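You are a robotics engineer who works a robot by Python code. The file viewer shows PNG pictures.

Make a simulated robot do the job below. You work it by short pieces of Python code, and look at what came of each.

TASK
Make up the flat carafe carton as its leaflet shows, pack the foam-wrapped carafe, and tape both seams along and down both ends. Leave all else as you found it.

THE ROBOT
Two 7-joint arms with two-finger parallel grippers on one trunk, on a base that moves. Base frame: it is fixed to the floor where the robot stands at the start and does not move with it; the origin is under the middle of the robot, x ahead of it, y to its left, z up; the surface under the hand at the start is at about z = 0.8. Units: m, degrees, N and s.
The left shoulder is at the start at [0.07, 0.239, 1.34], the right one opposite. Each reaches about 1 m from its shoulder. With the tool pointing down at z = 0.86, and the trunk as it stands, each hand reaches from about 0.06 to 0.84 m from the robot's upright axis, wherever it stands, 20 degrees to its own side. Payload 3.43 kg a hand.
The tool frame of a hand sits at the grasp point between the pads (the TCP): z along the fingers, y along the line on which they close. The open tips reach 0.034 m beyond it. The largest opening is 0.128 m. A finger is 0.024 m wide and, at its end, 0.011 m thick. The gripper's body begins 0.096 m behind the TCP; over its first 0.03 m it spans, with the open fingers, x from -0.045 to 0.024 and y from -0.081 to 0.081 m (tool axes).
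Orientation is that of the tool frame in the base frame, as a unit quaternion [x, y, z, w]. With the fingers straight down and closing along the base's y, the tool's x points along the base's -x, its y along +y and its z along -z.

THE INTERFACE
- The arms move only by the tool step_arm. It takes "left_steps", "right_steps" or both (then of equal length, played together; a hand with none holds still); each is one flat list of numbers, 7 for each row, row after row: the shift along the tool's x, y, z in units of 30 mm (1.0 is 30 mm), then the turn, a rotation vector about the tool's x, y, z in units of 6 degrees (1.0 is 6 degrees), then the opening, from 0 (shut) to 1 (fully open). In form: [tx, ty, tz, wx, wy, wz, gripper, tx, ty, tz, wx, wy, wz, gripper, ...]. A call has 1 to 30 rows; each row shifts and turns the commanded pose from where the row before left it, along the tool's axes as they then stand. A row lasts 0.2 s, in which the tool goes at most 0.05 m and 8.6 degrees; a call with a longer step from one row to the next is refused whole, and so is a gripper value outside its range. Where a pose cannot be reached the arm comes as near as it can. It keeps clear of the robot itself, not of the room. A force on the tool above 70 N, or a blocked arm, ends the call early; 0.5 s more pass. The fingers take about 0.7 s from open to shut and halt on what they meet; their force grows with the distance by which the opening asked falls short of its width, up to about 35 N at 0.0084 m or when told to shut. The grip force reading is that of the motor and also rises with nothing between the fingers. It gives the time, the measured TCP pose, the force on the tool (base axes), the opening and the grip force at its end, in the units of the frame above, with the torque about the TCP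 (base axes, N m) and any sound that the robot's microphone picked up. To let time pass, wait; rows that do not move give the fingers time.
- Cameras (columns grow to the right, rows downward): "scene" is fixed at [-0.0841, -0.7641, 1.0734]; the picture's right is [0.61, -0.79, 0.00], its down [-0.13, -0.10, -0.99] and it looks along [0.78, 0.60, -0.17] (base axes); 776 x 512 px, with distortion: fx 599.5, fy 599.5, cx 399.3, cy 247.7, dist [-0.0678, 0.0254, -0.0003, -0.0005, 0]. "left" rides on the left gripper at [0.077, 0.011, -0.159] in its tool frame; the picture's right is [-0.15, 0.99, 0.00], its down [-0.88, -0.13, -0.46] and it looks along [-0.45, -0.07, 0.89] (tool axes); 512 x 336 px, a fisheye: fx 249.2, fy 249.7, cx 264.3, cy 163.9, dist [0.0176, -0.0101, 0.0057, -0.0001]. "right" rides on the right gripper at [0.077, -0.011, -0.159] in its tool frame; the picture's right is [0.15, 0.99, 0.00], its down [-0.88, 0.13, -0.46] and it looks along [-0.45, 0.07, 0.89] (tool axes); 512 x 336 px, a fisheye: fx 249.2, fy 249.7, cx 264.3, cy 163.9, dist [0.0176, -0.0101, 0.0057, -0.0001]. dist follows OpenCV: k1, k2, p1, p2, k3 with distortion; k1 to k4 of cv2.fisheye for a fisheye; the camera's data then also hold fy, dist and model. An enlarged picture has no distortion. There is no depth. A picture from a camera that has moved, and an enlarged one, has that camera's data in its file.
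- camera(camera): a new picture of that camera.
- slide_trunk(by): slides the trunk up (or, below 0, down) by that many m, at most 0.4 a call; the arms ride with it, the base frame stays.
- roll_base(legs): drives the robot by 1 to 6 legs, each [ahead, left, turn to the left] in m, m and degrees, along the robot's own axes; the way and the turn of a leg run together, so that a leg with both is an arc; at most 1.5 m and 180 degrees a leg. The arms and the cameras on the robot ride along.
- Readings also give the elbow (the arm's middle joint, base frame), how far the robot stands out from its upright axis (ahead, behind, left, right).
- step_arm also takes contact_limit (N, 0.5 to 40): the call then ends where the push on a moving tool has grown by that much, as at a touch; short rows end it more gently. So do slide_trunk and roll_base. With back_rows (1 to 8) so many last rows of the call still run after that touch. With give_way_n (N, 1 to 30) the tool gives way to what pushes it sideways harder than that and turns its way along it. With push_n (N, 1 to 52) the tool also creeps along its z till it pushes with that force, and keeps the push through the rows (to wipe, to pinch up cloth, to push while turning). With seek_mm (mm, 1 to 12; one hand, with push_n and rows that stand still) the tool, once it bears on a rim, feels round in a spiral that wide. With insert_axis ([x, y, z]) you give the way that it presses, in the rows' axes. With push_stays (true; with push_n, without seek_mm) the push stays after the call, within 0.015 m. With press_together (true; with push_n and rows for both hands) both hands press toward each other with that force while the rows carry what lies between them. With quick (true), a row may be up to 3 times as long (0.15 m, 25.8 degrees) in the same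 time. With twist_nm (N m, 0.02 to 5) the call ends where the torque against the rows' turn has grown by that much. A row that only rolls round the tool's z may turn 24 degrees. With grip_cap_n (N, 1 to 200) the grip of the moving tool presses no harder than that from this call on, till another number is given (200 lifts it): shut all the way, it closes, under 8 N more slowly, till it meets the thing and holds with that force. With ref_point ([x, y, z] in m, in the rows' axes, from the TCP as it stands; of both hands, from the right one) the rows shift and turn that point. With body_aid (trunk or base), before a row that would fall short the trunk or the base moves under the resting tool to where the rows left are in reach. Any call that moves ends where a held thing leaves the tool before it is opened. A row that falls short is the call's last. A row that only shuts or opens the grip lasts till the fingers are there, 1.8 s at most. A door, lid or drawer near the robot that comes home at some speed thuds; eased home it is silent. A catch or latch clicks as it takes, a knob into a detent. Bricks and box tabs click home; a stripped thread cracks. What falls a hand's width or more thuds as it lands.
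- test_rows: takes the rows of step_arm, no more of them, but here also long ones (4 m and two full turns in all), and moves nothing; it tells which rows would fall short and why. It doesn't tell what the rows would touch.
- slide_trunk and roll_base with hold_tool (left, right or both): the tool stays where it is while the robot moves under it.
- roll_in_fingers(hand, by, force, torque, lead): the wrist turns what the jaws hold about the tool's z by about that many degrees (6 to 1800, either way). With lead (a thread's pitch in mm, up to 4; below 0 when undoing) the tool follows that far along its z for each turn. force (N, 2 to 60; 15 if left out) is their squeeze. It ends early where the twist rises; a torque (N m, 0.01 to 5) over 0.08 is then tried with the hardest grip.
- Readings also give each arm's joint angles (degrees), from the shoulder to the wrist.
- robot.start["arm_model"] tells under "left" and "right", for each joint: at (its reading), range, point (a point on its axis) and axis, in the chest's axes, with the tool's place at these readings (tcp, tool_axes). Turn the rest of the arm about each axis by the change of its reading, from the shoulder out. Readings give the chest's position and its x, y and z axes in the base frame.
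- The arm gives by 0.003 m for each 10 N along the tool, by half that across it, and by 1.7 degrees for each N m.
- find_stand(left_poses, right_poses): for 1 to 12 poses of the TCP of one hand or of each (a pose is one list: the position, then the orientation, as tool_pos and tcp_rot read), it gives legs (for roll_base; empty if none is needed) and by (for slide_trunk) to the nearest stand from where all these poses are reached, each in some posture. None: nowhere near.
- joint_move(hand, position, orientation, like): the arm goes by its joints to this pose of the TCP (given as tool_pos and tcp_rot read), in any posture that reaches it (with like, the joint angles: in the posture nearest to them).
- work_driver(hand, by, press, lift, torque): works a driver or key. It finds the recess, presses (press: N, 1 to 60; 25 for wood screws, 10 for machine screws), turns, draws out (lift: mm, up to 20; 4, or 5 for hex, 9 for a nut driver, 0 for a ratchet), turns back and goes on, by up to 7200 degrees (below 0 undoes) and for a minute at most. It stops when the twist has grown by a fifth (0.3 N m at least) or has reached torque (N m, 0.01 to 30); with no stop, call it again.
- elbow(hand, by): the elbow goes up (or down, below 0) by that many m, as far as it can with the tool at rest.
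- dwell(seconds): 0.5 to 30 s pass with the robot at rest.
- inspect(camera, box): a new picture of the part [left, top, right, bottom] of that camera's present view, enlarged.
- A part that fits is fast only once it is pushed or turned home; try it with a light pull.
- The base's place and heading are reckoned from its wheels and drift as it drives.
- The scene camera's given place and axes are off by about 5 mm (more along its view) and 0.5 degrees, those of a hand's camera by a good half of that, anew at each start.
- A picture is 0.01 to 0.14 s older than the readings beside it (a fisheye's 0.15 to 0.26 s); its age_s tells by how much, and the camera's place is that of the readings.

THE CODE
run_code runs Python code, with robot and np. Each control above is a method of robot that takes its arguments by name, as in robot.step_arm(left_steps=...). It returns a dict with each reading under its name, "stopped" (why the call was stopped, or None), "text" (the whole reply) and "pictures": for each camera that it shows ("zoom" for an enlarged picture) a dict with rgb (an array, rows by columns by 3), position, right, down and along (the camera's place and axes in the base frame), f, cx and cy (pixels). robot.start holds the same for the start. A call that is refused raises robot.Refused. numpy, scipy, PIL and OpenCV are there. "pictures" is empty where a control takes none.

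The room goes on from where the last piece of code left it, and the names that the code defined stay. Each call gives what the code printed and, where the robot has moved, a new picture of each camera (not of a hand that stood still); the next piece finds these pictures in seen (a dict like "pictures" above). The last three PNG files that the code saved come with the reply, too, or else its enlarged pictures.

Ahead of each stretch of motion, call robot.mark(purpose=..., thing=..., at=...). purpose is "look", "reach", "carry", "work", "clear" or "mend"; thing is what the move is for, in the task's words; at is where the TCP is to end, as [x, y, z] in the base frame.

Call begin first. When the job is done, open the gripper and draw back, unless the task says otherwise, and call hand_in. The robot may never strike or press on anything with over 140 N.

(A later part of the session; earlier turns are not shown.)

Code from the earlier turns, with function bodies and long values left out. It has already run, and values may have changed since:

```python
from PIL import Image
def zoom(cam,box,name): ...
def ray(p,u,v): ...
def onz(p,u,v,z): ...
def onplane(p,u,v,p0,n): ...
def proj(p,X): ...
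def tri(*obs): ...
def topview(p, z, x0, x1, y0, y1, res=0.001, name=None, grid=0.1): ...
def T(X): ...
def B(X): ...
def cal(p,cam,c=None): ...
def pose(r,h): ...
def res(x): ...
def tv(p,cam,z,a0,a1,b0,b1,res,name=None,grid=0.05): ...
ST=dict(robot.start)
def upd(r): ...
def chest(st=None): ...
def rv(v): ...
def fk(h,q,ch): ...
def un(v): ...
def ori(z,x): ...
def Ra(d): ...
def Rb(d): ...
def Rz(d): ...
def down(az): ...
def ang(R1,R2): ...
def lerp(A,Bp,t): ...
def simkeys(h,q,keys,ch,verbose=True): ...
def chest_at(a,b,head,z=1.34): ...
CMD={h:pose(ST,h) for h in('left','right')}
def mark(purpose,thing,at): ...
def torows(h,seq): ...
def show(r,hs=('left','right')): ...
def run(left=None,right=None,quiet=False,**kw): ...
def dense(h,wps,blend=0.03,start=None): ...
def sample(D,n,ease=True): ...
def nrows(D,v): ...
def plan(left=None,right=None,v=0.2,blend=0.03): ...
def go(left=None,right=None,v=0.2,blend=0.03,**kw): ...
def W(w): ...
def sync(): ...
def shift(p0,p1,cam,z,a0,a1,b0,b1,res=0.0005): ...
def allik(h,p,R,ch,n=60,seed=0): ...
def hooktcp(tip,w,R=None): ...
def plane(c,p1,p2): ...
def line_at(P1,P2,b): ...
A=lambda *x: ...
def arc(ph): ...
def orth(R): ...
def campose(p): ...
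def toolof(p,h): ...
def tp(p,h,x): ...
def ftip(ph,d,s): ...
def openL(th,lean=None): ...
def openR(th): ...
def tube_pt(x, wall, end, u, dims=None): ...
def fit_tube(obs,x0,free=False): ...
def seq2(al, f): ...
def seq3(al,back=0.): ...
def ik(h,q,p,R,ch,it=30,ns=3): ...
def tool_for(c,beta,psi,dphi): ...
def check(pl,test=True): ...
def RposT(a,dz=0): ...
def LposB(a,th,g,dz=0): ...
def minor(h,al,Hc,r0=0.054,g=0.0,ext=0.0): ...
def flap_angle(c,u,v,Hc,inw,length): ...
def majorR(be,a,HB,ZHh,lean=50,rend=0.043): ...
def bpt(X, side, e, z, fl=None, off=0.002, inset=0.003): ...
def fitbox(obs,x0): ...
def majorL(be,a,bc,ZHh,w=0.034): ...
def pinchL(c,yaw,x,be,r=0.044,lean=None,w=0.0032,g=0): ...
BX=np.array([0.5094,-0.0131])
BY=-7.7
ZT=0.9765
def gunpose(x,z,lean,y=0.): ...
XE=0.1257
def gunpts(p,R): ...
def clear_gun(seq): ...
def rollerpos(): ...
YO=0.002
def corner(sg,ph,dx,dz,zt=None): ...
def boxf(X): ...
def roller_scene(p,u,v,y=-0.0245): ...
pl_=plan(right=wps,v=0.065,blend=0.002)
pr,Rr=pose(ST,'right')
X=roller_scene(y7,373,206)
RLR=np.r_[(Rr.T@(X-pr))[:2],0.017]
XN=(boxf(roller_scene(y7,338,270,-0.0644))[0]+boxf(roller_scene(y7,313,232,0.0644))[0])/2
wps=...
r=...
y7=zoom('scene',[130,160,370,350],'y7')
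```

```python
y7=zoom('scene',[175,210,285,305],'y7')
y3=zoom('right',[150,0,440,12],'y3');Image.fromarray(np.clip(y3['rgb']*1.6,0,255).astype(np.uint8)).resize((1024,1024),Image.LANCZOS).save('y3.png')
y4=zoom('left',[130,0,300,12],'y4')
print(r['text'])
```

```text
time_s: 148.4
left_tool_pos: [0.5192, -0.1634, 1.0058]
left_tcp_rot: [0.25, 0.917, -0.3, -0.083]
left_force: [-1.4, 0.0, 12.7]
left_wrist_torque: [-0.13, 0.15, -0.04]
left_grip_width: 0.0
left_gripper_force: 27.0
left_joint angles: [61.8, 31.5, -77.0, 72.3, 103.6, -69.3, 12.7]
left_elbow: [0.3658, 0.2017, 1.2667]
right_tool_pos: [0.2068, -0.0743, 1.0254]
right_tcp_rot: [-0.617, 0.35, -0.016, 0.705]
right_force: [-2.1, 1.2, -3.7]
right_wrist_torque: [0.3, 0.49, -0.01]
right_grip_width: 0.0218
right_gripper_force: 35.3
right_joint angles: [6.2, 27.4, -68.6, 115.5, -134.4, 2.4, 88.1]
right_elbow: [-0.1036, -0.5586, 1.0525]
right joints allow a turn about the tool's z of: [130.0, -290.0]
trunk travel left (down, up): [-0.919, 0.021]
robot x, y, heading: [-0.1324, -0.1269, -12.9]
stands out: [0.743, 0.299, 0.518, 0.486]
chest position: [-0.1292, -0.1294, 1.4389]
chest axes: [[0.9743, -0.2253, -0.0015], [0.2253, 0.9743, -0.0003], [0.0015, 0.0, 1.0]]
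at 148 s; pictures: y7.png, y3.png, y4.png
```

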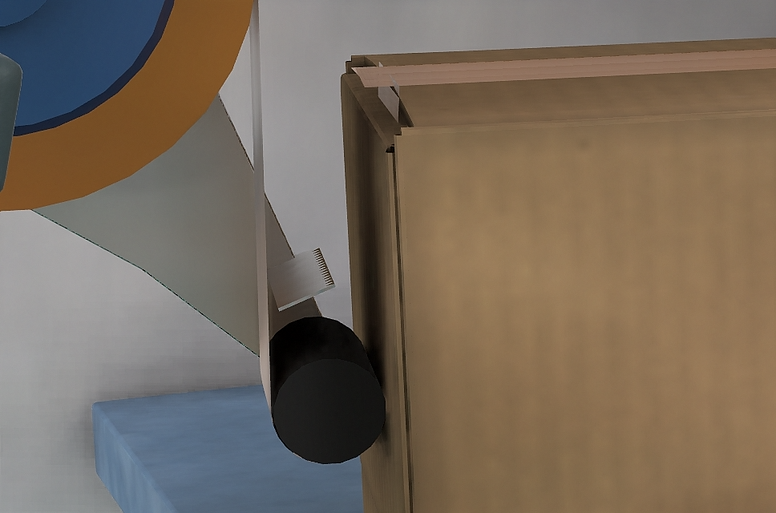

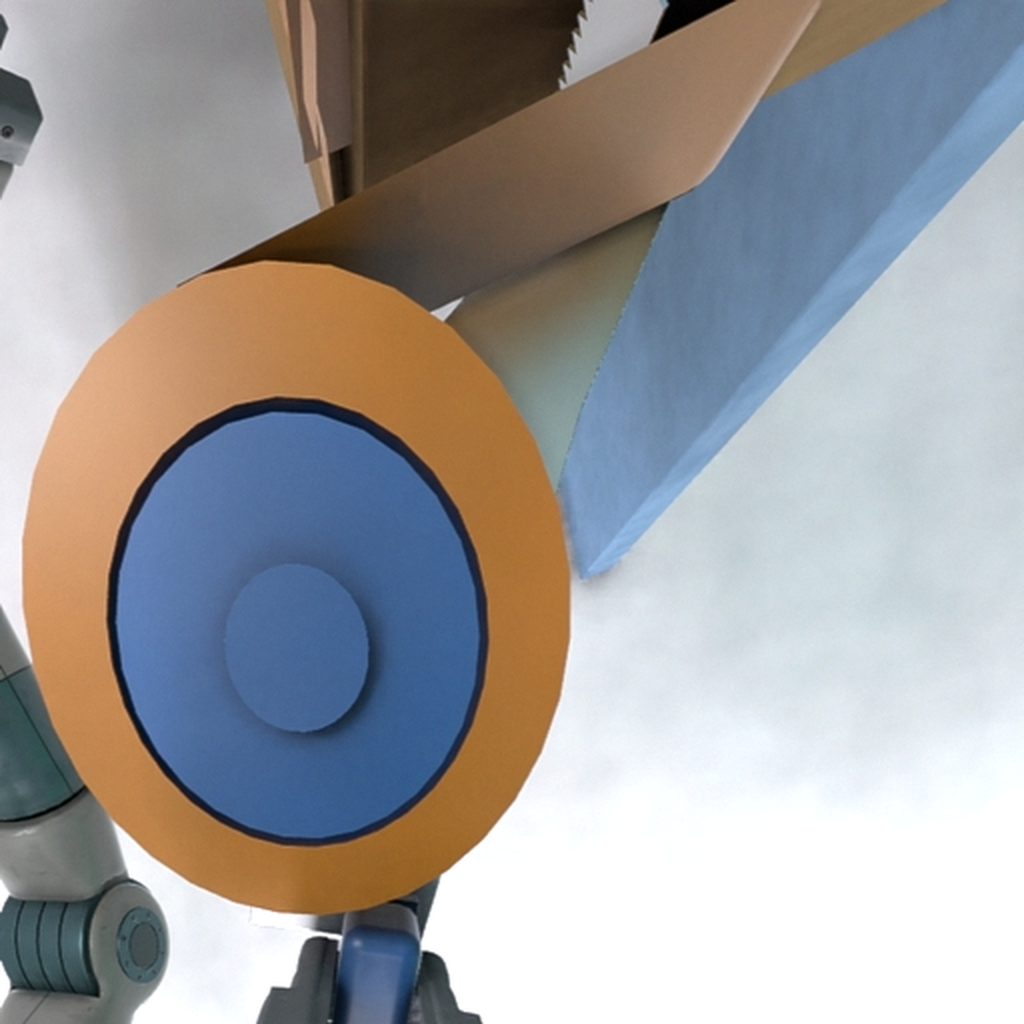

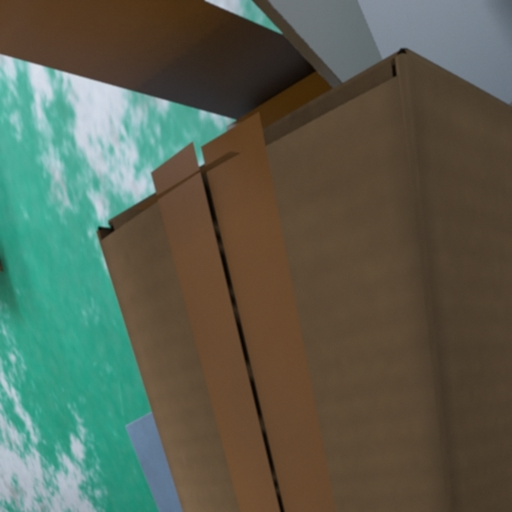

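```python
mark('mend','tape on the bottom seam',gunpose(XN-0.003,ZT-0.066,66,YO)[0])
r=go(right=[gunpose(XN-0.012,0.918,63,YO),gunpose(XN-0.012,0.962,66,YO),gunpose(XN-0.003,0.962,66,YO)],left=[(CMD['left'][0]-[0,0,0.0022],None)],v=0.06,blend=0.002);rollerpos()
ya=zoom('scene',[175,210,285,305],'ya')
if ST['right_grip_width']<0.023:
    r=go(right=[gunpose(XN-0.003,ZT-0.064,64,YO)],v=0.04);rollerpos()
y7=zoom('scene',[175,210,285,305],'y7');y3=zoom('right',[50,0,460,20],'y3')
```

```text
t 150.5 stopped: None
  left p [0.5432 0.0534 1.0065] z [-0.073 -0.589 -0.805] x [-0.992  0.129 -0.004] F [-1.  -1.6 16.7] M [-0.2   0.04  0.09] w 0.0 gf 27.5
      q [61.7, 31.4, -76.9, 72.1, 103.6, -69.1, 12.5] elb [0.258 0.328 1.264] cmd-err [1.  0.1 9. ] 0.5
  right p [0.2136 0.0131 1.0669] z [ 0.133  0.991 -0.001] x [ 0.899 -0.121 -0.422] F [-6.6  0.6 -4.4] M [0.04 0.9  0.04] w 0.0218 gf 34.6
      q [2.4, 25.8, -62.7, 122.1, -137.5, 10.9, 86.7] elb [ 0.1   -0.549  1.043] cmd-err [-4.3  1.9 -1.6] 1.0
  > left joints allow a turn about the tool's z of: [180.0, -160.0]
  > right joints allow a turn about the tool's z of: [130.0, -280.0]
  > heard: rip
  roller [-0.1341  0.0034  0.9577] F [-6.6 -0.3 -0.2] Mz 0.9 w 0.0218 | left F [-1.  -1.6 16.7] [0.5432 0.0534 1.0065]
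t 152.3 stopped: None
  right p [0.2179 0.0136 1.0249] z [0.135 0.991 0.006] x [ 0.884 -0.118 -0.452] F [-6.7  1.8 -2.9] M [0.08 0.92 0.14] w 0.0218 gf 35.1
      q [7.3, 27.6, -70.2, 114.7, -132.9, 0.6, 85.7] elb [ 0.133 -0.554  1.051] cmd-err [-3.7  2.9  0.3] 0.9
  > right joints allow a turn about the tool's z of: [130.0, -280.0]
  > heard: rip
  roller [-0.1336  0.0049  0.9104] F [-6.9  0.9  1.3] Mz 0.93 w 0.0218 | left F [ 1.7 -0.7 15.6] [0.5435 0.0536 1.0066]
at 152 s; pictures: scene, ya.png, y7.png, y3.png
```

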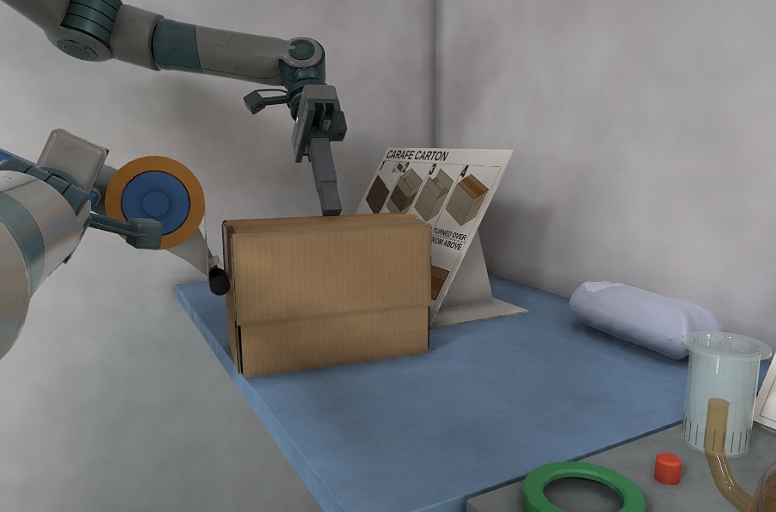

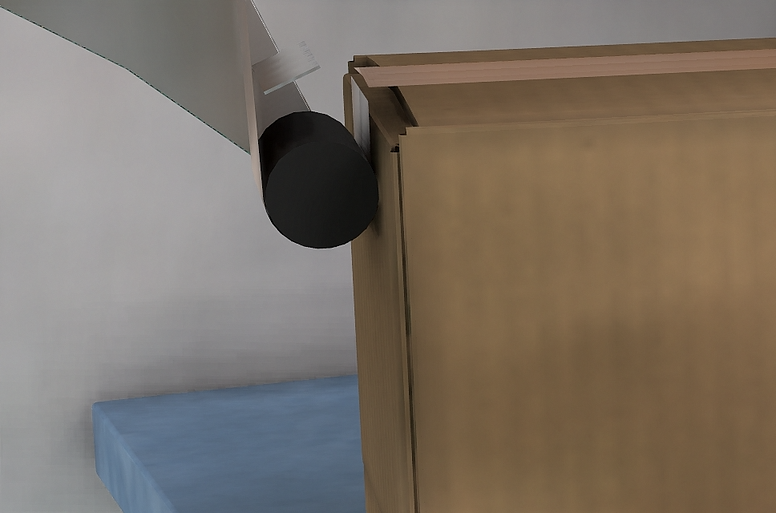

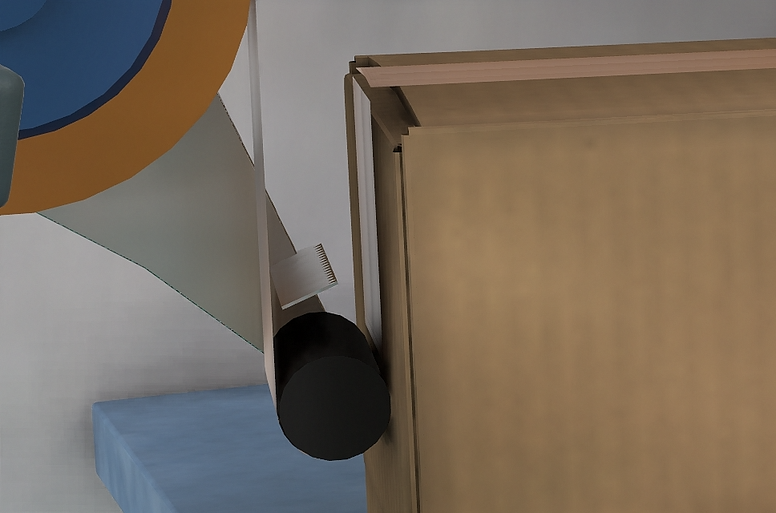

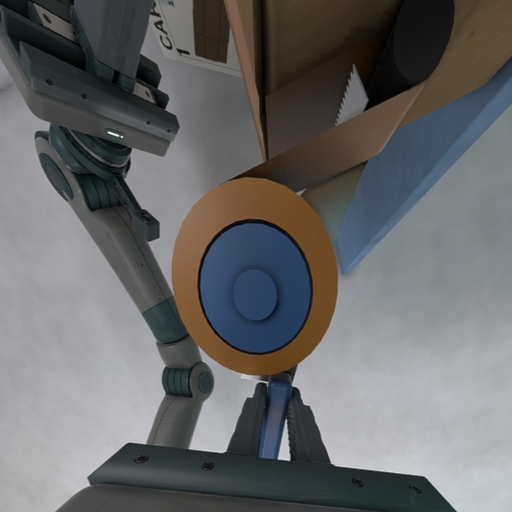

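```python
ZC=ZT-0.066
mark('work','tape on the bottom seam',gunpose(-0.133,ZC,36,YO)[0])
r=go(right=[gunpose(-0.132,ZC,52,YO),gunpose(-0.132,ZC,42,YO),gunpose(-0.1335,ZC-0.001,35,YO)],v=0.09,blend=0.002);rollerpos()
y7=zoom('scene',[175,210,285,305],'y7');y3=zoom('right',[50,0,460,20],'y3')
```

```text
t 154.9 stopped: None
  right p [0.2845 0.0032 1.0852] z [0.135 0.991 0.005] x [ 0.566 -0.073 -0.821] F [-7.4  0.9 -0.6] M [0.01 0.77 0.1 ] w 0.0218 gf 34.7
      q [9.1, 27.4, -58.4, 120.4, -118.4, 13.1, 106.7] elb [ 0.147 -0.55   1.057] cmd-err [-5.3  1.7 -0.2] 0.4
  > right joints allow a turn about the tool's z of: [90.0, -320.0]
  roller [-0.1396  0.0038  0.9091] F [-7.5 -0.1  3.6] Mz 0.76 w 0.0218 | left F [ 2.  -2.  15.4] [0.5435 0.0534 1.0066]
at 155 s; pictures: scene, right, y7.png, y3.png
```

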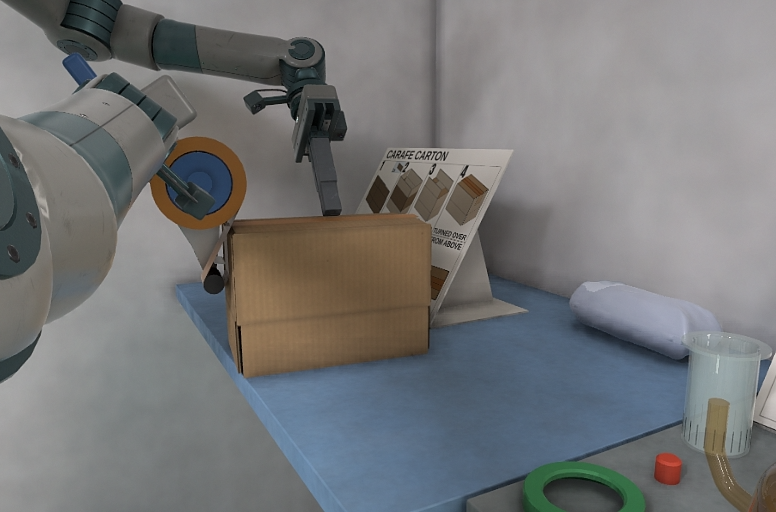

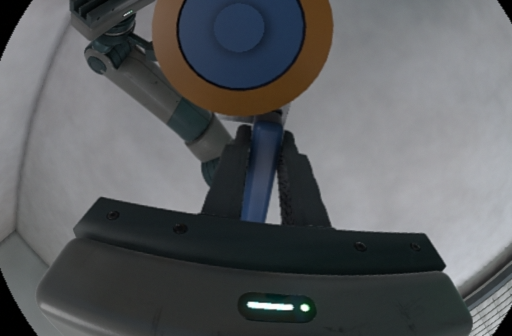

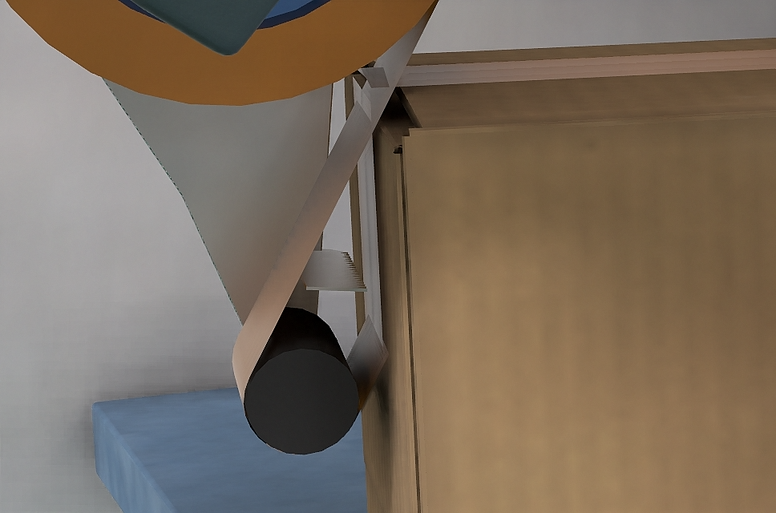

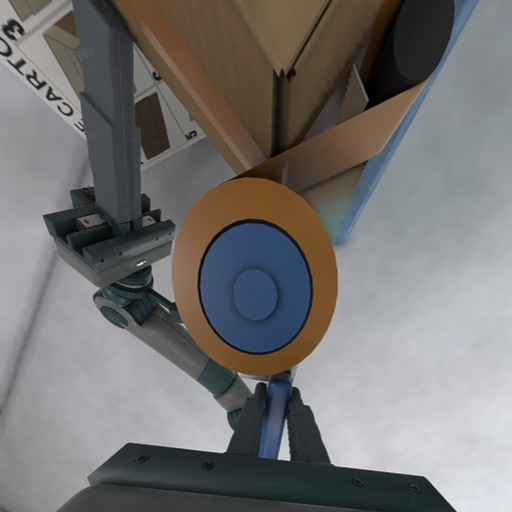

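```python
mark('work','tape on the bottom seam',gunpose(-0.134,0.923,30,YO)[0])
r=go(right=[gunpose(-0.138,0.920,34,YO),gunpose(-0.134,0.923,30,YO)],v=0.04,blend=0.002);rollerpos()
y7=zoom('scene',[175,210,285,305],'y7');y3=zoom('right',[50,0,460,20],'y3')
```

```text
t 156.7 stopped: None
  right p [0.3016 0.0018 1.1018] z [ 0.132  0.991 -0.004] x [ 0.493 -0.069 -0.867] F [-3.7  0.7 -2.6] M [0.03 0.61 0.07] w 0.0218 gf 35.3
      q [8.7, 26.1, -53.7, 122.0, -118.2, 18.5, 112.9] elb [ 0.149 -0.544  1.049] cmd-err [-3.2  2.4 -4. ] 0.3
  > right joints allow a turn about the tool's z of: [90.0, -330.0]
  > heard: snap
  roller [-0.138   0.0032  0.9188] F [-3.7  0.2  1.6] Mz 0.61 w 0.0218 | left F [ 1.5 -1.1 14.8] [0.5436 0.0535 1.0066]
at 157 s; pictures: scene, right, y7.png, y3.png
```

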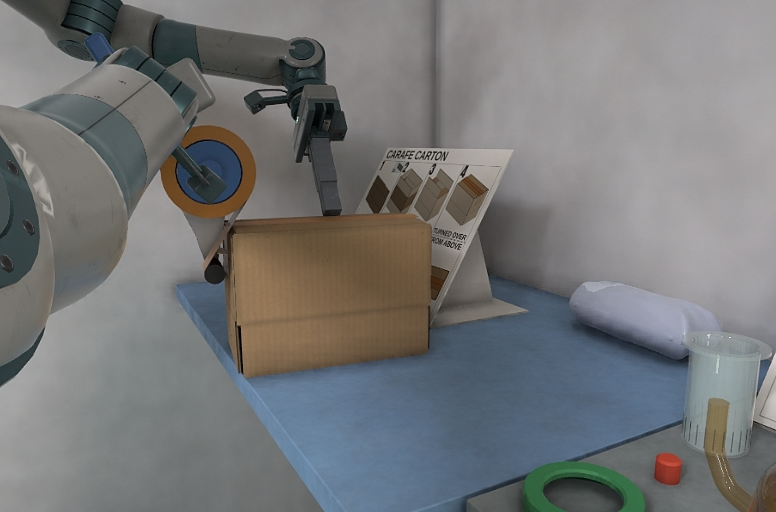

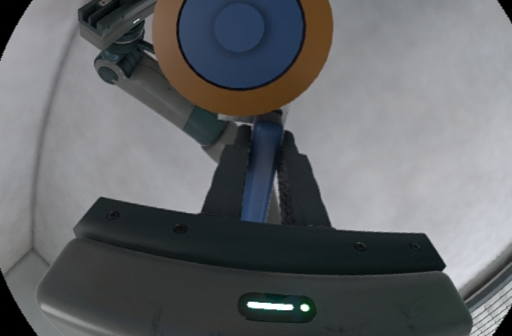

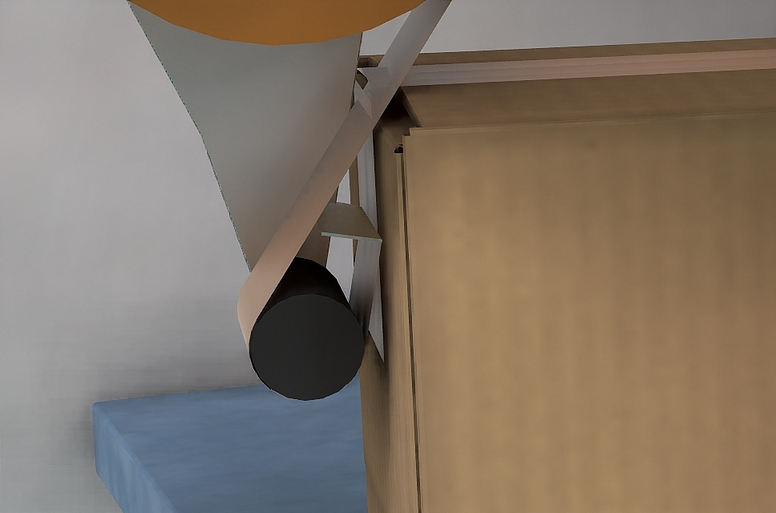

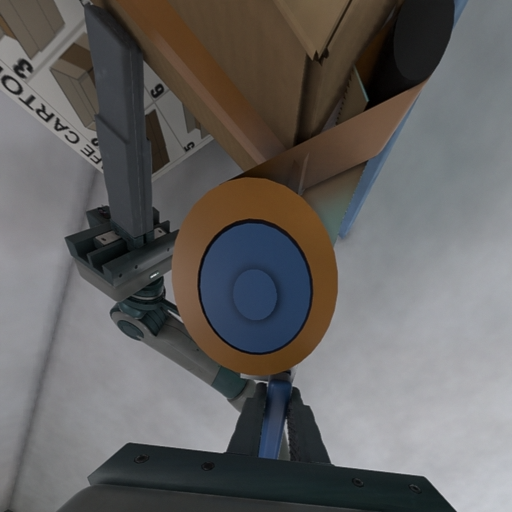

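```python
RG=down(8.5);GP2=np.array([0.815,-0.2117-0.055,0])-RG@RLR;GP2[2]=0.8435;print(GP2)
g1=gunpose(-0.175,0.935,30,0);g2=gunpose(-0.16,0.96,20,-0.16)
pl_=plan(right=[g1,g2,(np.array([0.50,-0.26,1.06]),lerp(g2,(GP2,RG),0.6)[1]),(GP2+[0,0,0.075],RG)],v=0.19,blend=0.025)
clear_gun(pl_['right'][2:])
if check(pl_):
    mark('carry','tape gun',GP2)
    r=run(**pl_)
    y5=zoom('right',[0,40,170,200],'y5');y7=zoom('scene',[190,190,450,390],'y7');y4=zoom('left',[100,0,380,240],'y4')
```

```text
[ 0.6192 -0.2652  0.8435]
leaflet clearance 0.168 box 0.041
right 25 rows; end q [  56   28  -75   72 -117   80   44] elbow [ 0.396 -0.508  1.23 ] max b -0.508 min z 1.044 err 0.000 min|q6| 9
every row is in reach
t 162.3 stopped: None
  right p [ 0.6179 -0.2671  0.919 ] z [ 0.007 -0.002 -1.   ] x [0.99  0.142 0.006] F [-0.6 -1.1 -4.4] M [-0.14  0.27  0.02] w 0.0218 gf 35.2
      q [57.3, 29.2, -76.7, 74.6, -117.1, 79.1, 46.4] elb [ 0.399 -0.515  1.234] cmd-err [-1.3 -1.9  0.5] 0.5
  > right joints allow a turn about the tool's z of: [150.0, -220.0]
at 162 s; pictures: scene, right, y5.png, y7.png, y4.png
```

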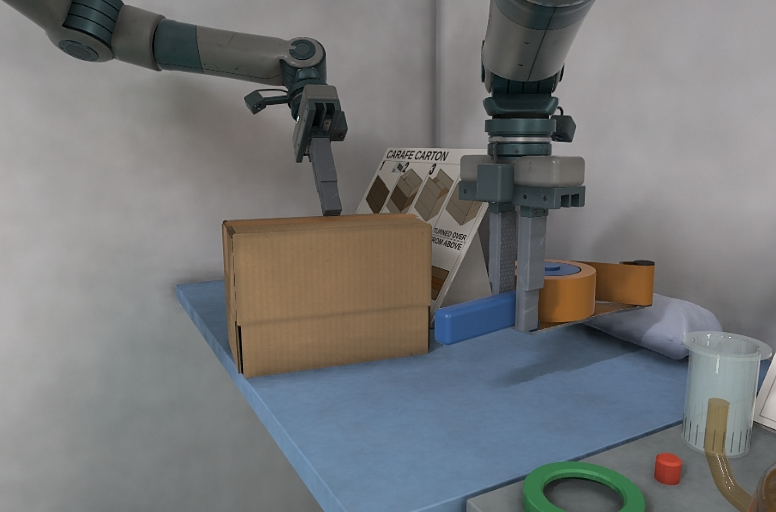

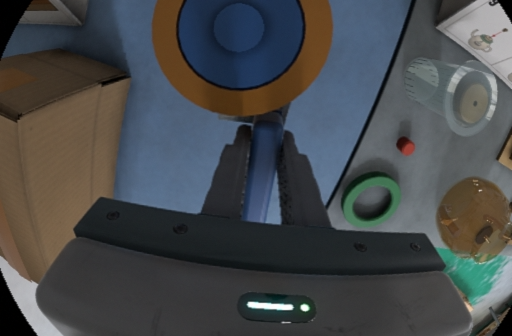

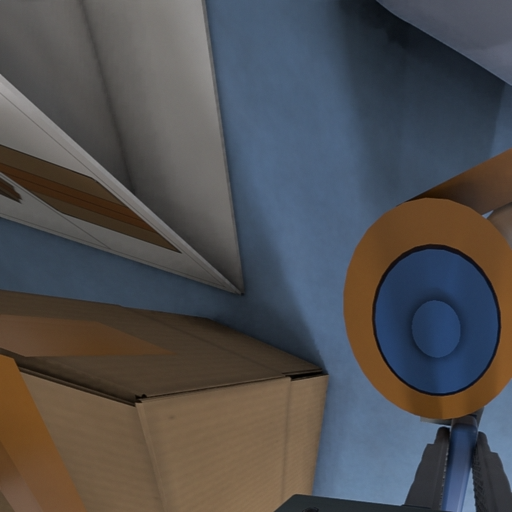

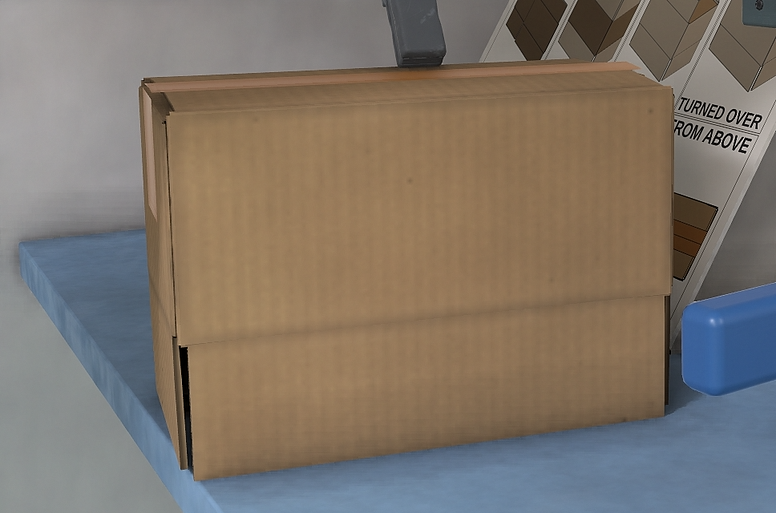

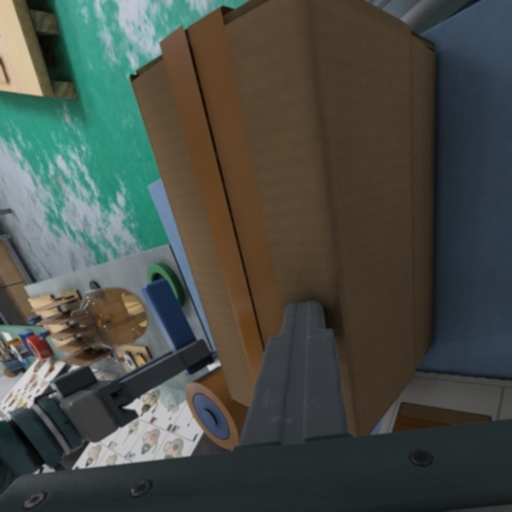

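```python
cr=cal(y5,'right');n_=Rz(BY)@[1,0,0];p_=np.r_[BX,0]+n_*0.128
print('far leg',boxf(onplane(cr,172,353,p_,n_)),boxf(onplane(cr,15,356,p_,n_)),'near leg',boxf(roller_scene(y7,157,222,-0.022)))
mark('carry','tape gun',GP2)
r=go(right=[(GP2+[0,0,0.006],RG)],v=0.12,quiet=True)
r=run(right=[(GP2+[0,0,0.002],RG,0),(GP2-[0,0,0.001],RG,0),(GP2-[0,0,0.001],RG,0)],contact_limit=6)
GUN_PUT=pose(ST,'right')
mark('clear','tape gun',GP2+[0,0,0.08])
p=CMD['right'][0]
r=run(right=[(p,RG,W(0.042))],quiet=True)
pL,RL=CMD['left']
r=go(right=[(p+[-0.005,0.005,0.075],RG)],left=[(pL+[0,0.002,0.02],RL),(pL+[0.003,0.035,0.028],RL)],v=0.14,blend=0.008)
y7=zoom('scene',[190,190,450,390],'y7');y4=zoom('left',[100,0,380,240],'y4');y5=zoom('right',[130,0,400,10],'y5')
```

```text
far leg [ 0.128  -0.0203  0.9061] [ 0.128  -0.022   0.9672] near leg [-0.1253 -0.022   0.9152]
t 165.2 stopped: None
  right p [ 0.619  -0.266   0.8432] z [ 0.007 -0.002 -1.   ] x [0.99  0.142 0.006] F [-0.4  0.  -3.9] M [-0.1   0.29 -0.01] w 0.0218 gf 35.4
      q [53.1, 24.8, -77.8, 63.7, -119.1, 71.5, 41.8] elb [ 0.389 -0.487  1.204] cmd-err [-0.1 -0.7  0.7] 0.5
  > right joints allow a turn about the tool's z of: [140.0, -210.0]
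t 167.8 stopped: None
  left p [0.5463 0.0897 1.0246] z [-0.081 -0.577 -0.812] x [-0.99   0.139  0.001] F [-0.4  0.9  0.4] M [-0.01  0.02  0.02] w 0.0 gf 27.3
      q [63.0, 34.4, -75.4, 72.7, 104.5, -72.7, 11.0] elb [0.25  0.346 1.276] cmd-err [ 1.1  1.4 -0.9] 0.4
  right p [ 0.6133 -0.2587  0.9192] z [ 0.007 -0.002 -1.   ] x [0.99  0.142 0.006] F [0.4 0.2 0. ] M [0.   0.02 0.  ] w 0.0419 gf 0.2
      q [57.1, 29.2, -76.7, 76.0, -117.5, 79.5, 47.7] elb [ 0.399 -0.517  1.229] cmd-err [-0.8  1.5  1.7] 0.5
  > left joints allow a turn about the tool's z of: [180.0, -190.0]
  > right joints allow a turn about the tool's z of: [150.0, -220.0]
at 168 s; pictures: scene, right, left, y7.png, y4.png, y5.png
```

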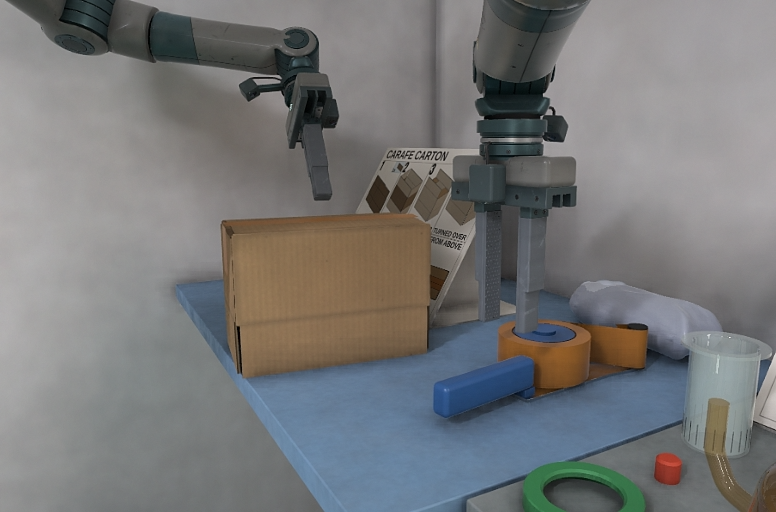

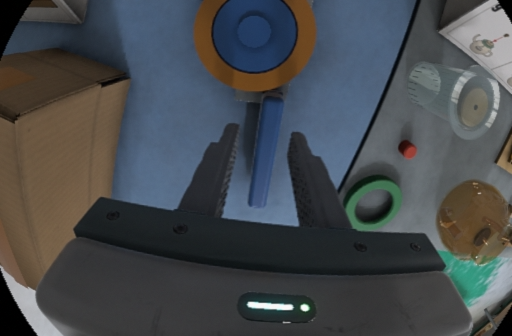

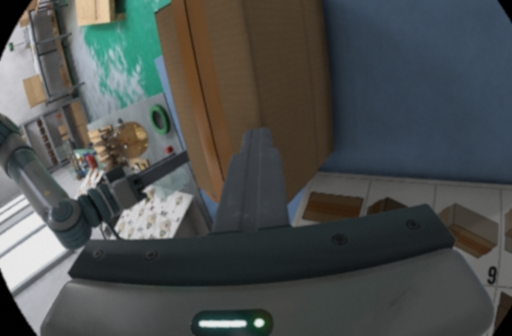

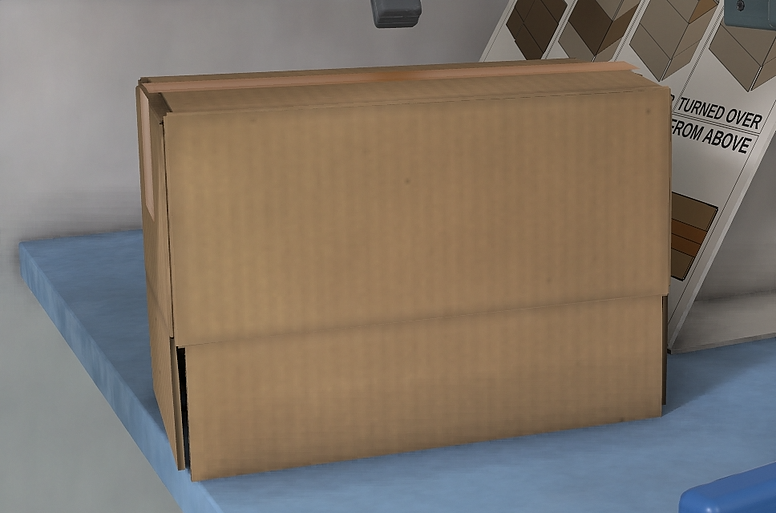

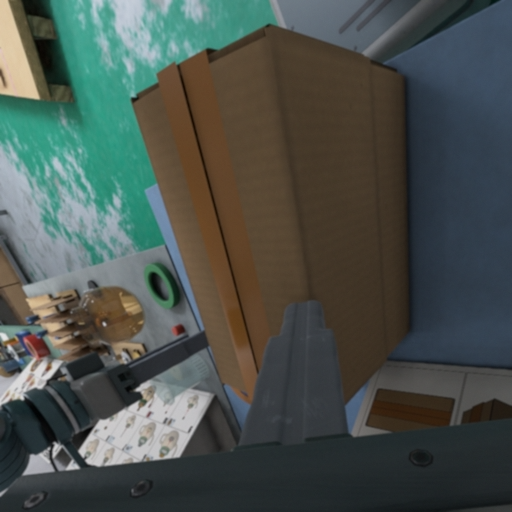

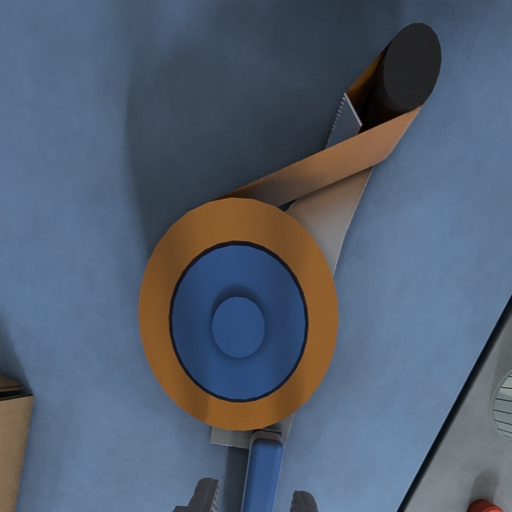

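```python
sync()
def turnposes(c,zc,rot,tilt,gap,yaw=None,g=W(0.06)):
    # rot: turn of the carton (deg); tilt: hands' lean toward the carton's first 'up'; gap: tip to wall (neg = press)
    Rw=Rz(BY if yaw is None else yaw)@Rb(-rot);out=[]
    for s,x in((1,[0,0,1]),(-1,[0,0,-1])):
        R=Rw@Ra(s*tilt)@ori([0,-s,0],x)
        tip=np.r_[c,zc]+Rw@[0,s*(0.0681+gap+0.0112*abs(np.sin(np.radians(tilt)))),0]
        out.append((tip-R[:,2]*0.034,R,g))
    return out
cs=cal(y7,'scene');cl=cal(y4,'left')
obs=[(cs,169,113,lambda x:bpt(x,'R',-1,0.9745),2),(cs,666,87,lambda x:bpt(x,'R',1,0.9745),2),(cs,147,78,lambda x:bpt(x,'L',-1,0.9745),2),(cl,264,30,lambda x:bpt(x,'L',-1,0.9745),1),(cl,133,100,lambda x:bpt(x,'R',-1,0.9745),1),(cl,226,382,lambda x:bpt(x,'R',1,0.9745),1.5),(cs,194,480,lambda x:bpt(x,'R',-1,0.7997),4),(cs,661,416,lambda x:bpt(x,'R',1,0.7997),4)]
XB=fitbox(obs,[0.51,-0.013,-7.7,0])
c0=XB[:2];c1=np.array([0.513,-0.035]);ZG=0.889
pre=turnposes(c0,ZG+0.12,0,20,0.02);print(pre[0][0],pre[0][1][:,2],pre[1][0],pre[1][1][:,2])
pl_=plan(left=[pre[0]],right=[([0.58,-0.22,0.99],lerp(CMD['right'],pre[1],0.3)[1]),pre[1]],v=0.22)
check(pl_)
def turnpath(f):
    rot=180*np.clip((f-0.14)/0.72,0,1);h=np.clip(min(f,1-f)/0.22,0,1);h=np.sin(h*np.pi/2)
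    return turnposes(c0+(c1-c0)*rot/180,ZG+0.004*rot/180+0.088*h,rot,20*(1-rot/90),-0.005)
ch=chest();ch2=(ch[0]-[0,0,0.12],ch[1])
for i,h in enumerate(('left','right')):
    q=simkeys(h,ST[h+'_joint angles'],[('pre',*pre[i][:2])],ch)
    simkeys(h,q,[('%.1f'%f,*turnpath(f)[i][:2]) for f in np.linspace(0,1,9)],ch2)
```

```text
[ 0.5082 -0.0107 -7.8745 -0.2611] res [ 1.  -1.6 -2.2 -2.3 -2.5 -1.4  0.9  0.2 -2.2  1.8 -4.1 -1.1 -0.9  0.7 -0.2  0.1]
[0.5248 0.1121 1.0206] [-0.1259 -0.9312 -0.342 ] [ 0.4916 -0.1335  1.0206] [ 0.1259  0.9312 -0.342 ]
left 18 rows; end q [ 56  31 -72  47 139 -86  70] elbow [0.241 0.327 1.229] max b 0.343 min z 1.229 err 0.000 min|q6| 74
right 18 rows; end q [ 22  37 -44 101 -86  37 122] elbow [ 0.234 -0.603  1.117] max b -0.512 min z 1.117 err 0.000 min|q6| 37
every row is in reach
l pre       q [ 56  31 -72  47 139 -86  70] elb [0.24 0.33 1.23] maxb 0.35 err 0.000
l 0.0       q [ 55  32 -72  52 139 -82  72] elb [0.24 0.33 1.1 ] maxb 0.33 err 0.000
l 0.1       q [ 58  36 -71  63 139 -80  81] elb [0.23 0.36 1.13] maxb 0.36 err 0.000
l 0.2       q [ 50  38 -61  68 140 -76  55] elb [0.2  0.37 1.1 ] maxb 0.37 err 0.000
l 0.4       q [ 45  33 -51  61 140 -83  22] elb [0.2  0.33 1.07] maxb 0.36 err 0.000
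l 0.5       q [ 46  26 -46  50 137 -95 -10] elb [0.23 0.3  1.06] maxb 0.33 err 0.000
l 0.6       q [  51   23  -46   43  131 -103  -42] elb [0.26 0.28 1.08] maxb 0.29 err 0.000
l 0.8       q [ 51  25 -45  52 125 -99 -68] elb [0.25 0.29 1.08] maxb 0.29 err 0.000
l 0.9       q [ 47  29 -43  64 118 -89 -88] elb [0.22 0.31 1.07] maxb 0.31 err 0.000
l 1.0       q [ 45  25 -45  54 116 -90 -98] elb [0.23 0.29 1.05] maxb 0.31 err 0.000
r pre       q [ 22  37 -44 101 -86  37 122] elb [ 0.23 -0.6   1.12] maxb -0.52 err 0.000
r 0.0       q [ 24  35 -46 100 -89  36 125] elb [ 0.24 -0.58  0.99] maxb -0.58 err 0.000
r 0.1       q [ 28  38 -46 109 -95  38 139] elb [ 0.27 -0.6   1.02] maxb -0.59 err 0.000
r 0.2       q [ 23  39 -45 112 -97  27 112] elb [ 0.24 -0.61  1.01] maxb -0.60 err 0.000
r 0.4       q [ 16  34 -37 107 -76  28  55] elb [ 0.21 -0.59  0.97] maxb -0.59 err 0.000
r 0.5       q [ 14  28 -28 100 -69  43  14] elb [ 0.2  -0.56  0.95] maxb -0.56 err 0.000
r 0.6       q [ 18  27 -26  98 -71  53 -14] elb [ 0.22 -0.55  0.96] maxb -0.55 err 0.000
r 0.8       q [ 20  30 -27 102 -81  55 -33] elb [ 0.23 -0.56  0.97] maxb -0.55 err 0.000
r 0.9       q [ 20  32 -30 109 -96  51 -46] elb [ 0.23 -0.58  0.98] maxb -0.56 err 0.000
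r 1.0       q [ 16  30 -30 101 -92  49 -58] elb [ 0.21 -0.56  0.96] maxb -0.56 err 0.000
at 168 s; pictures: scene
```

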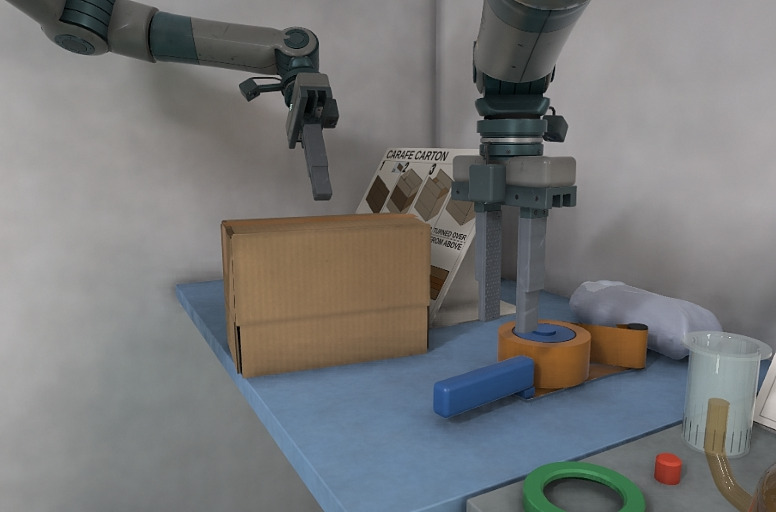

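```python
mark('reach','carafe carton',turnpath(0)[1][0])
r=run(**pl_,quiet=True);print(r['stopped'])
z0=chest()[0][2];r=upd(robot.slide_trunk(by=-0.12));dz=chest()[0][2]-z0;print(dz,r['stopped'])
for h in CMD: CMD[h]=(CMD[h][0]+[0,0,-0.12],CMD[h][1])
show(r)
sq=turnpath(0)
r=go(left=[sq[0]],right=[sq[1]],v=0.045)
```

```text
None
-0.1197999999999999 None
t 174.1 stopped: None
  left p [0.5241 0.1111 0.9015] z [-0.124 -0.932 -0.342] x [-0.039 -0.339  0.94 ] F [ 0.1  0.2 -0.2] M [ 0.01 -0.02  0.  ] w 0.0589 gf 0.0
      q [55.7, 32.2, -72.9, 48.5, 140.1, -84.8, 70.3] elb [0.237 0.331 1.113] cmd-err [-0.7 -1.   0.9] 0.4
  right p [ 0.492  -0.1363  0.9009] z [ 0.123  0.932 -0.341] x [-0.045 -0.338 -0.94 ] F [-0.7  0.6 -0.1] M [0.01 0.02 0.03] w 0.0597 gf 0.1
      q [22.0, 37.6, -44.5, 101.7, -85.1, 36.6, 121.5] elb [ 0.234 -0.607  0.999] cmd-err [ 0.4 -2.8  0.3] 0.2
t 175.3 stopped: None
  left p [0.5217 0.0909 0.9026] z [-0.118 -0.931 -0.345] x [-0.039 -0.342  0.939] F [ 1.8 10.6 -0.2] M [ 0.01 -0.03 -0.05] w 0.059 gf 0.0
      q [54.9, 32.5, -72.5, 52.4, 139.3, -81.6, 72.3] elb [0.233 0.332 1.111] cmd-err [0.3 3.6 2. ] 0.6
  right p [ 0.4943 -0.1147  0.9004] z [ 0.123  0.932 -0.341] x [-0.045 -0.338 -0.94 ] F [ -2.  -11.5   0.7] M [-0.03  0.02  0.07] w 0.0597 gf 0.0
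      q [23.6, 35.5, -46.1, 100.7, -87.7, 36.3, 123.9] elb [ 0.245 -0.594  0.995] cmd-err [-0.6 -6.  -0.2] 0.2
  > left joints allow a turn about the tool's z of: [250.0, -110.0]
  > right joints allow a turn about the tool's z of: [180.0, -290.0]
at 175 s; pictures: scene, right, left
```

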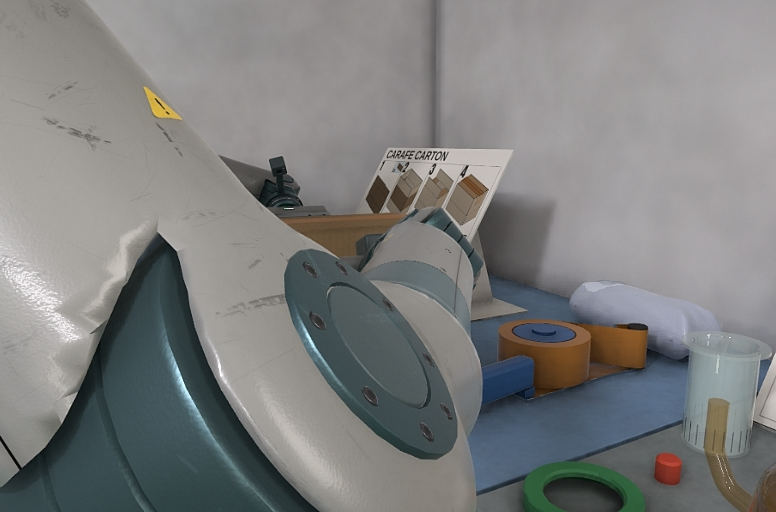

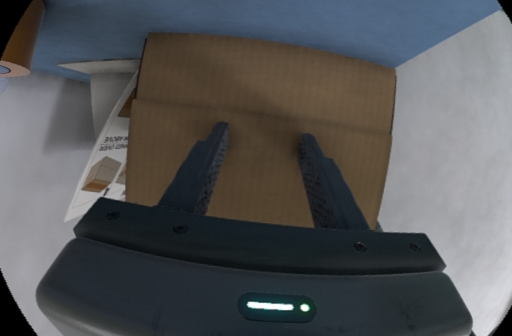

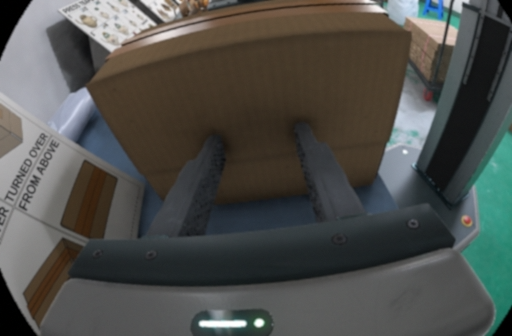

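```python
hs=[0.008,0.028,0.052,0.072,0.084]+[0.088]*22+[0.084,0.072,0.05]
w_=np.r_[0,0,0.3,0.7,np.ones(23),0.8,0.5,0.2];rots=np.cumsum(w_)/w_.sum()*180
S=[turnposes(c0+(c1-c0)*ro/180,ZG+h,ro,20*(1-ro/90),-0.0065) for ro,h in zip(rots,hs)]
print('low',min(ZG+h-(0.1257*abs(np.sin(np.radians(ro)))+0.0895*abs(np.cos(np.radians(ro)))) for ro,h in zip(rots[1:],hs[1:])))
pl_={'left':[s[0] for s in S],'right':[s[1] for s in S]}
if check(pl_):
    mark('carry','carafe carton',turnposes(c1,ZG,180,-20,0)[1][0])
    r=run(**pl_)
    y3=zoom('right',[80,0,440,230],'y3');y4=zoom('left',[80,0,440,230],'y4')
```

```text
low 0.8227534345749304
left 30 rows; end q [ 46  27 -44  61 117 -89 -92] elbow [0.22  0.305 1.067] max b 0.368 min z 1.063 err 0.000 min|q6| 75
right 30 rows; end q [ 18  31 -30 105 -95  51 -50] elbow [ 0.219 -0.57   0.973] max b -0.544 min z 0.953 err 0.000 min|q6| 23
every row is in reach
t 182.0 stopped: None
  left p [0.5268 0.067  0.9528] z [-0.124 -0.932 -0.34 ] x [ 0.039  0.338 -0.94 ] F [ 1.4 14.5  0.5] M [ 0.03  0.04 -0.02] w 0.059 gf 0.3
      q [45.4, 27.8, -41.5, 61.8, 115.9, -90.0, -90.8] elb [0.218 0.308 1.064] cmd-err [0.8 5.5 2.2] 0.4
  right p [ 0.4995 -0.1403  0.9499] z [ 0.122  0.931 -0.344] x [0.047 0.34  0.939] F [ -1.5 -14.1  -1.2] M [ 0.01 -0.04 -0.06] w 0.0598 gf 0.4
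      q [17.9, 31.8, -29.4, 106.5, -94.5, 50.8, -50.1] elb [ 0.218 -0.58   0.973] cmd-err [-0.4 -8.8 -0.7] 0.2
  > left joints allow a turn about the tool's z of: [80.0, -280.0]
  > right joints allow a turn about the tool's z of: [230.0, -120.0]
at 182 s; pictures: scene, right, left, y3.png, y4.png
```

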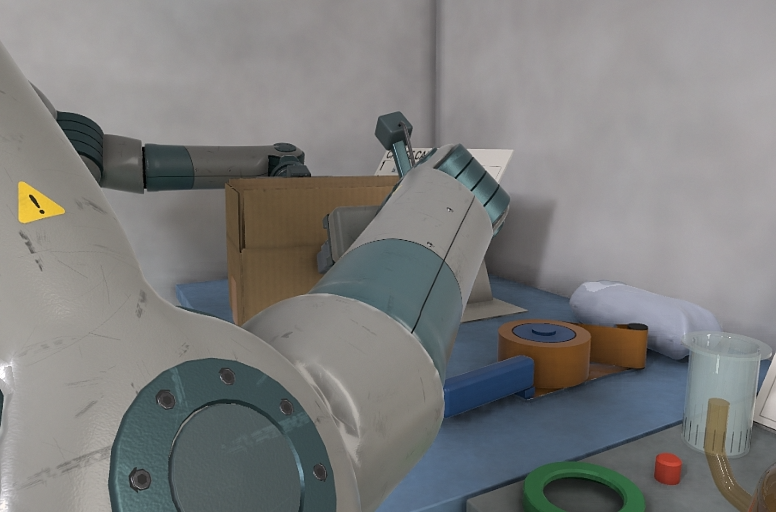

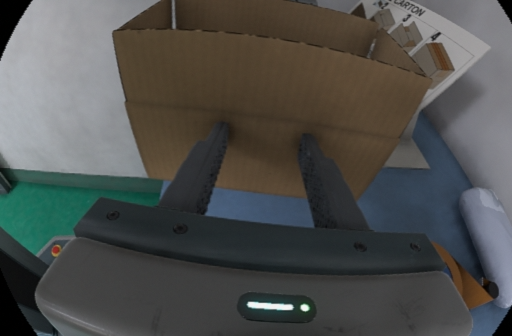

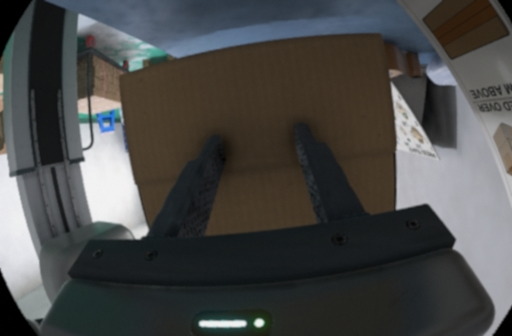

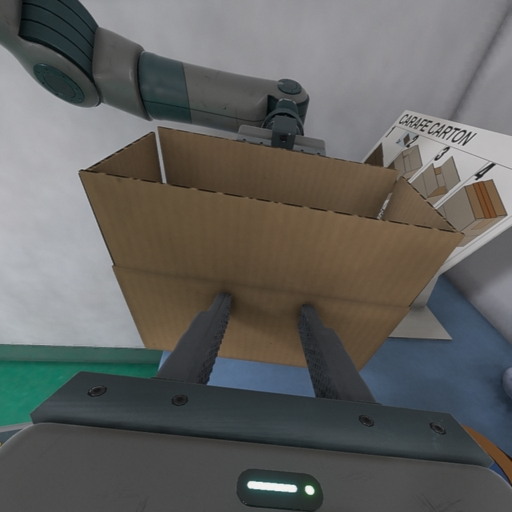

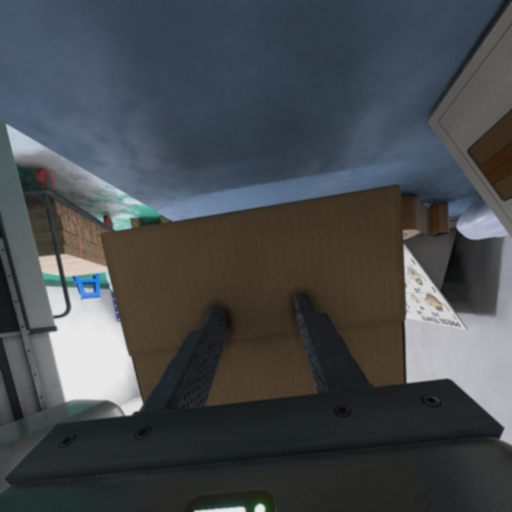

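```python
cl=cal(y4,'left');pl,Rl=pose(ST,'left');e=pl+Rl@[-0.0112,0,0.034];n_=Rz(BY)@[0,1,0]
b1=onplane(cl,101,234,e,n_);b2=onplane(cl,399,185,e,n_);print(b1,b2,onplane(cl,405,321,e,n_))
drop=(b1[2]+b2[2])/2-0.0035-0.7997;print(drop)
zc=ZG+0.05-drop
mark('carry','carafe carton',turnposes(c1,zc,180,-20,0)[1][0])
a_=turnposes(c1,zc+0.005,180,-20,-0.0055);r=go(left=[a_[0]],right=[a_[1]],v=0.1,quiet=True)
S=[turnposes(c1,zc+d,180,-20,-0.005) for d in(0.002,-0.001,-0.002)]
r=run(left=[s[0] for s in S],right=[s[1] for s in S],contact_limit=5)
```

```text
[0.3979 0.0483 0.8585] [0.6416 0.0153 0.8565] [0.6402 0.0155 0.964 ]
0.05428187686568431
t 184.6 stopped: stopped in row 3 (left hand): the force on the tool changed by as much as was asked; the commanded pose now lies on the row's line, as far along as the tool got
  left p [0.5274 0.068  0.903 ] z [-0.122 -0.935 -0.332] x [ 0.038  0.33  -0.943] F [ 0.1  2.3 -0.3] M [-0.01 -0.    0.02] w 0.059 gf 0.0
      q [44.3, 24.8, -41.4, 53.1, 114.0, -91.2, -98.3] elb [0.222 0.285 1.052] cmd-err [1.1 5.  8.7] 0.8
  right p [ 0.5011 -0.1392  0.8999] z [ 0.122  0.934 -0.336] x [0.046 0.332 0.942] F [-0.6 -2.4 -0.4] M [-0.   -0.02 -0.01] w 0.0597 gf 0.1
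      q [15.7, 29.8, -29.8, 99.9, -90.7, 49.3, -60.0] elb [ 0.201 -0.57   0.96 ] cmd-err [ 1.4 -6.2  5.6] 0.5
  > left joints allow a turn about the tool's z of: [70.0, -280.0]
  > right joints allow a turn about the tool's z of: [230.0, -110.0]
  > stopped in row 3 (left hand): the force on the tool changed by as much as was asked; the commanded pose now lies on the row's line, as far along as the tool got
at 185 s; pictures: scene, right, left
```

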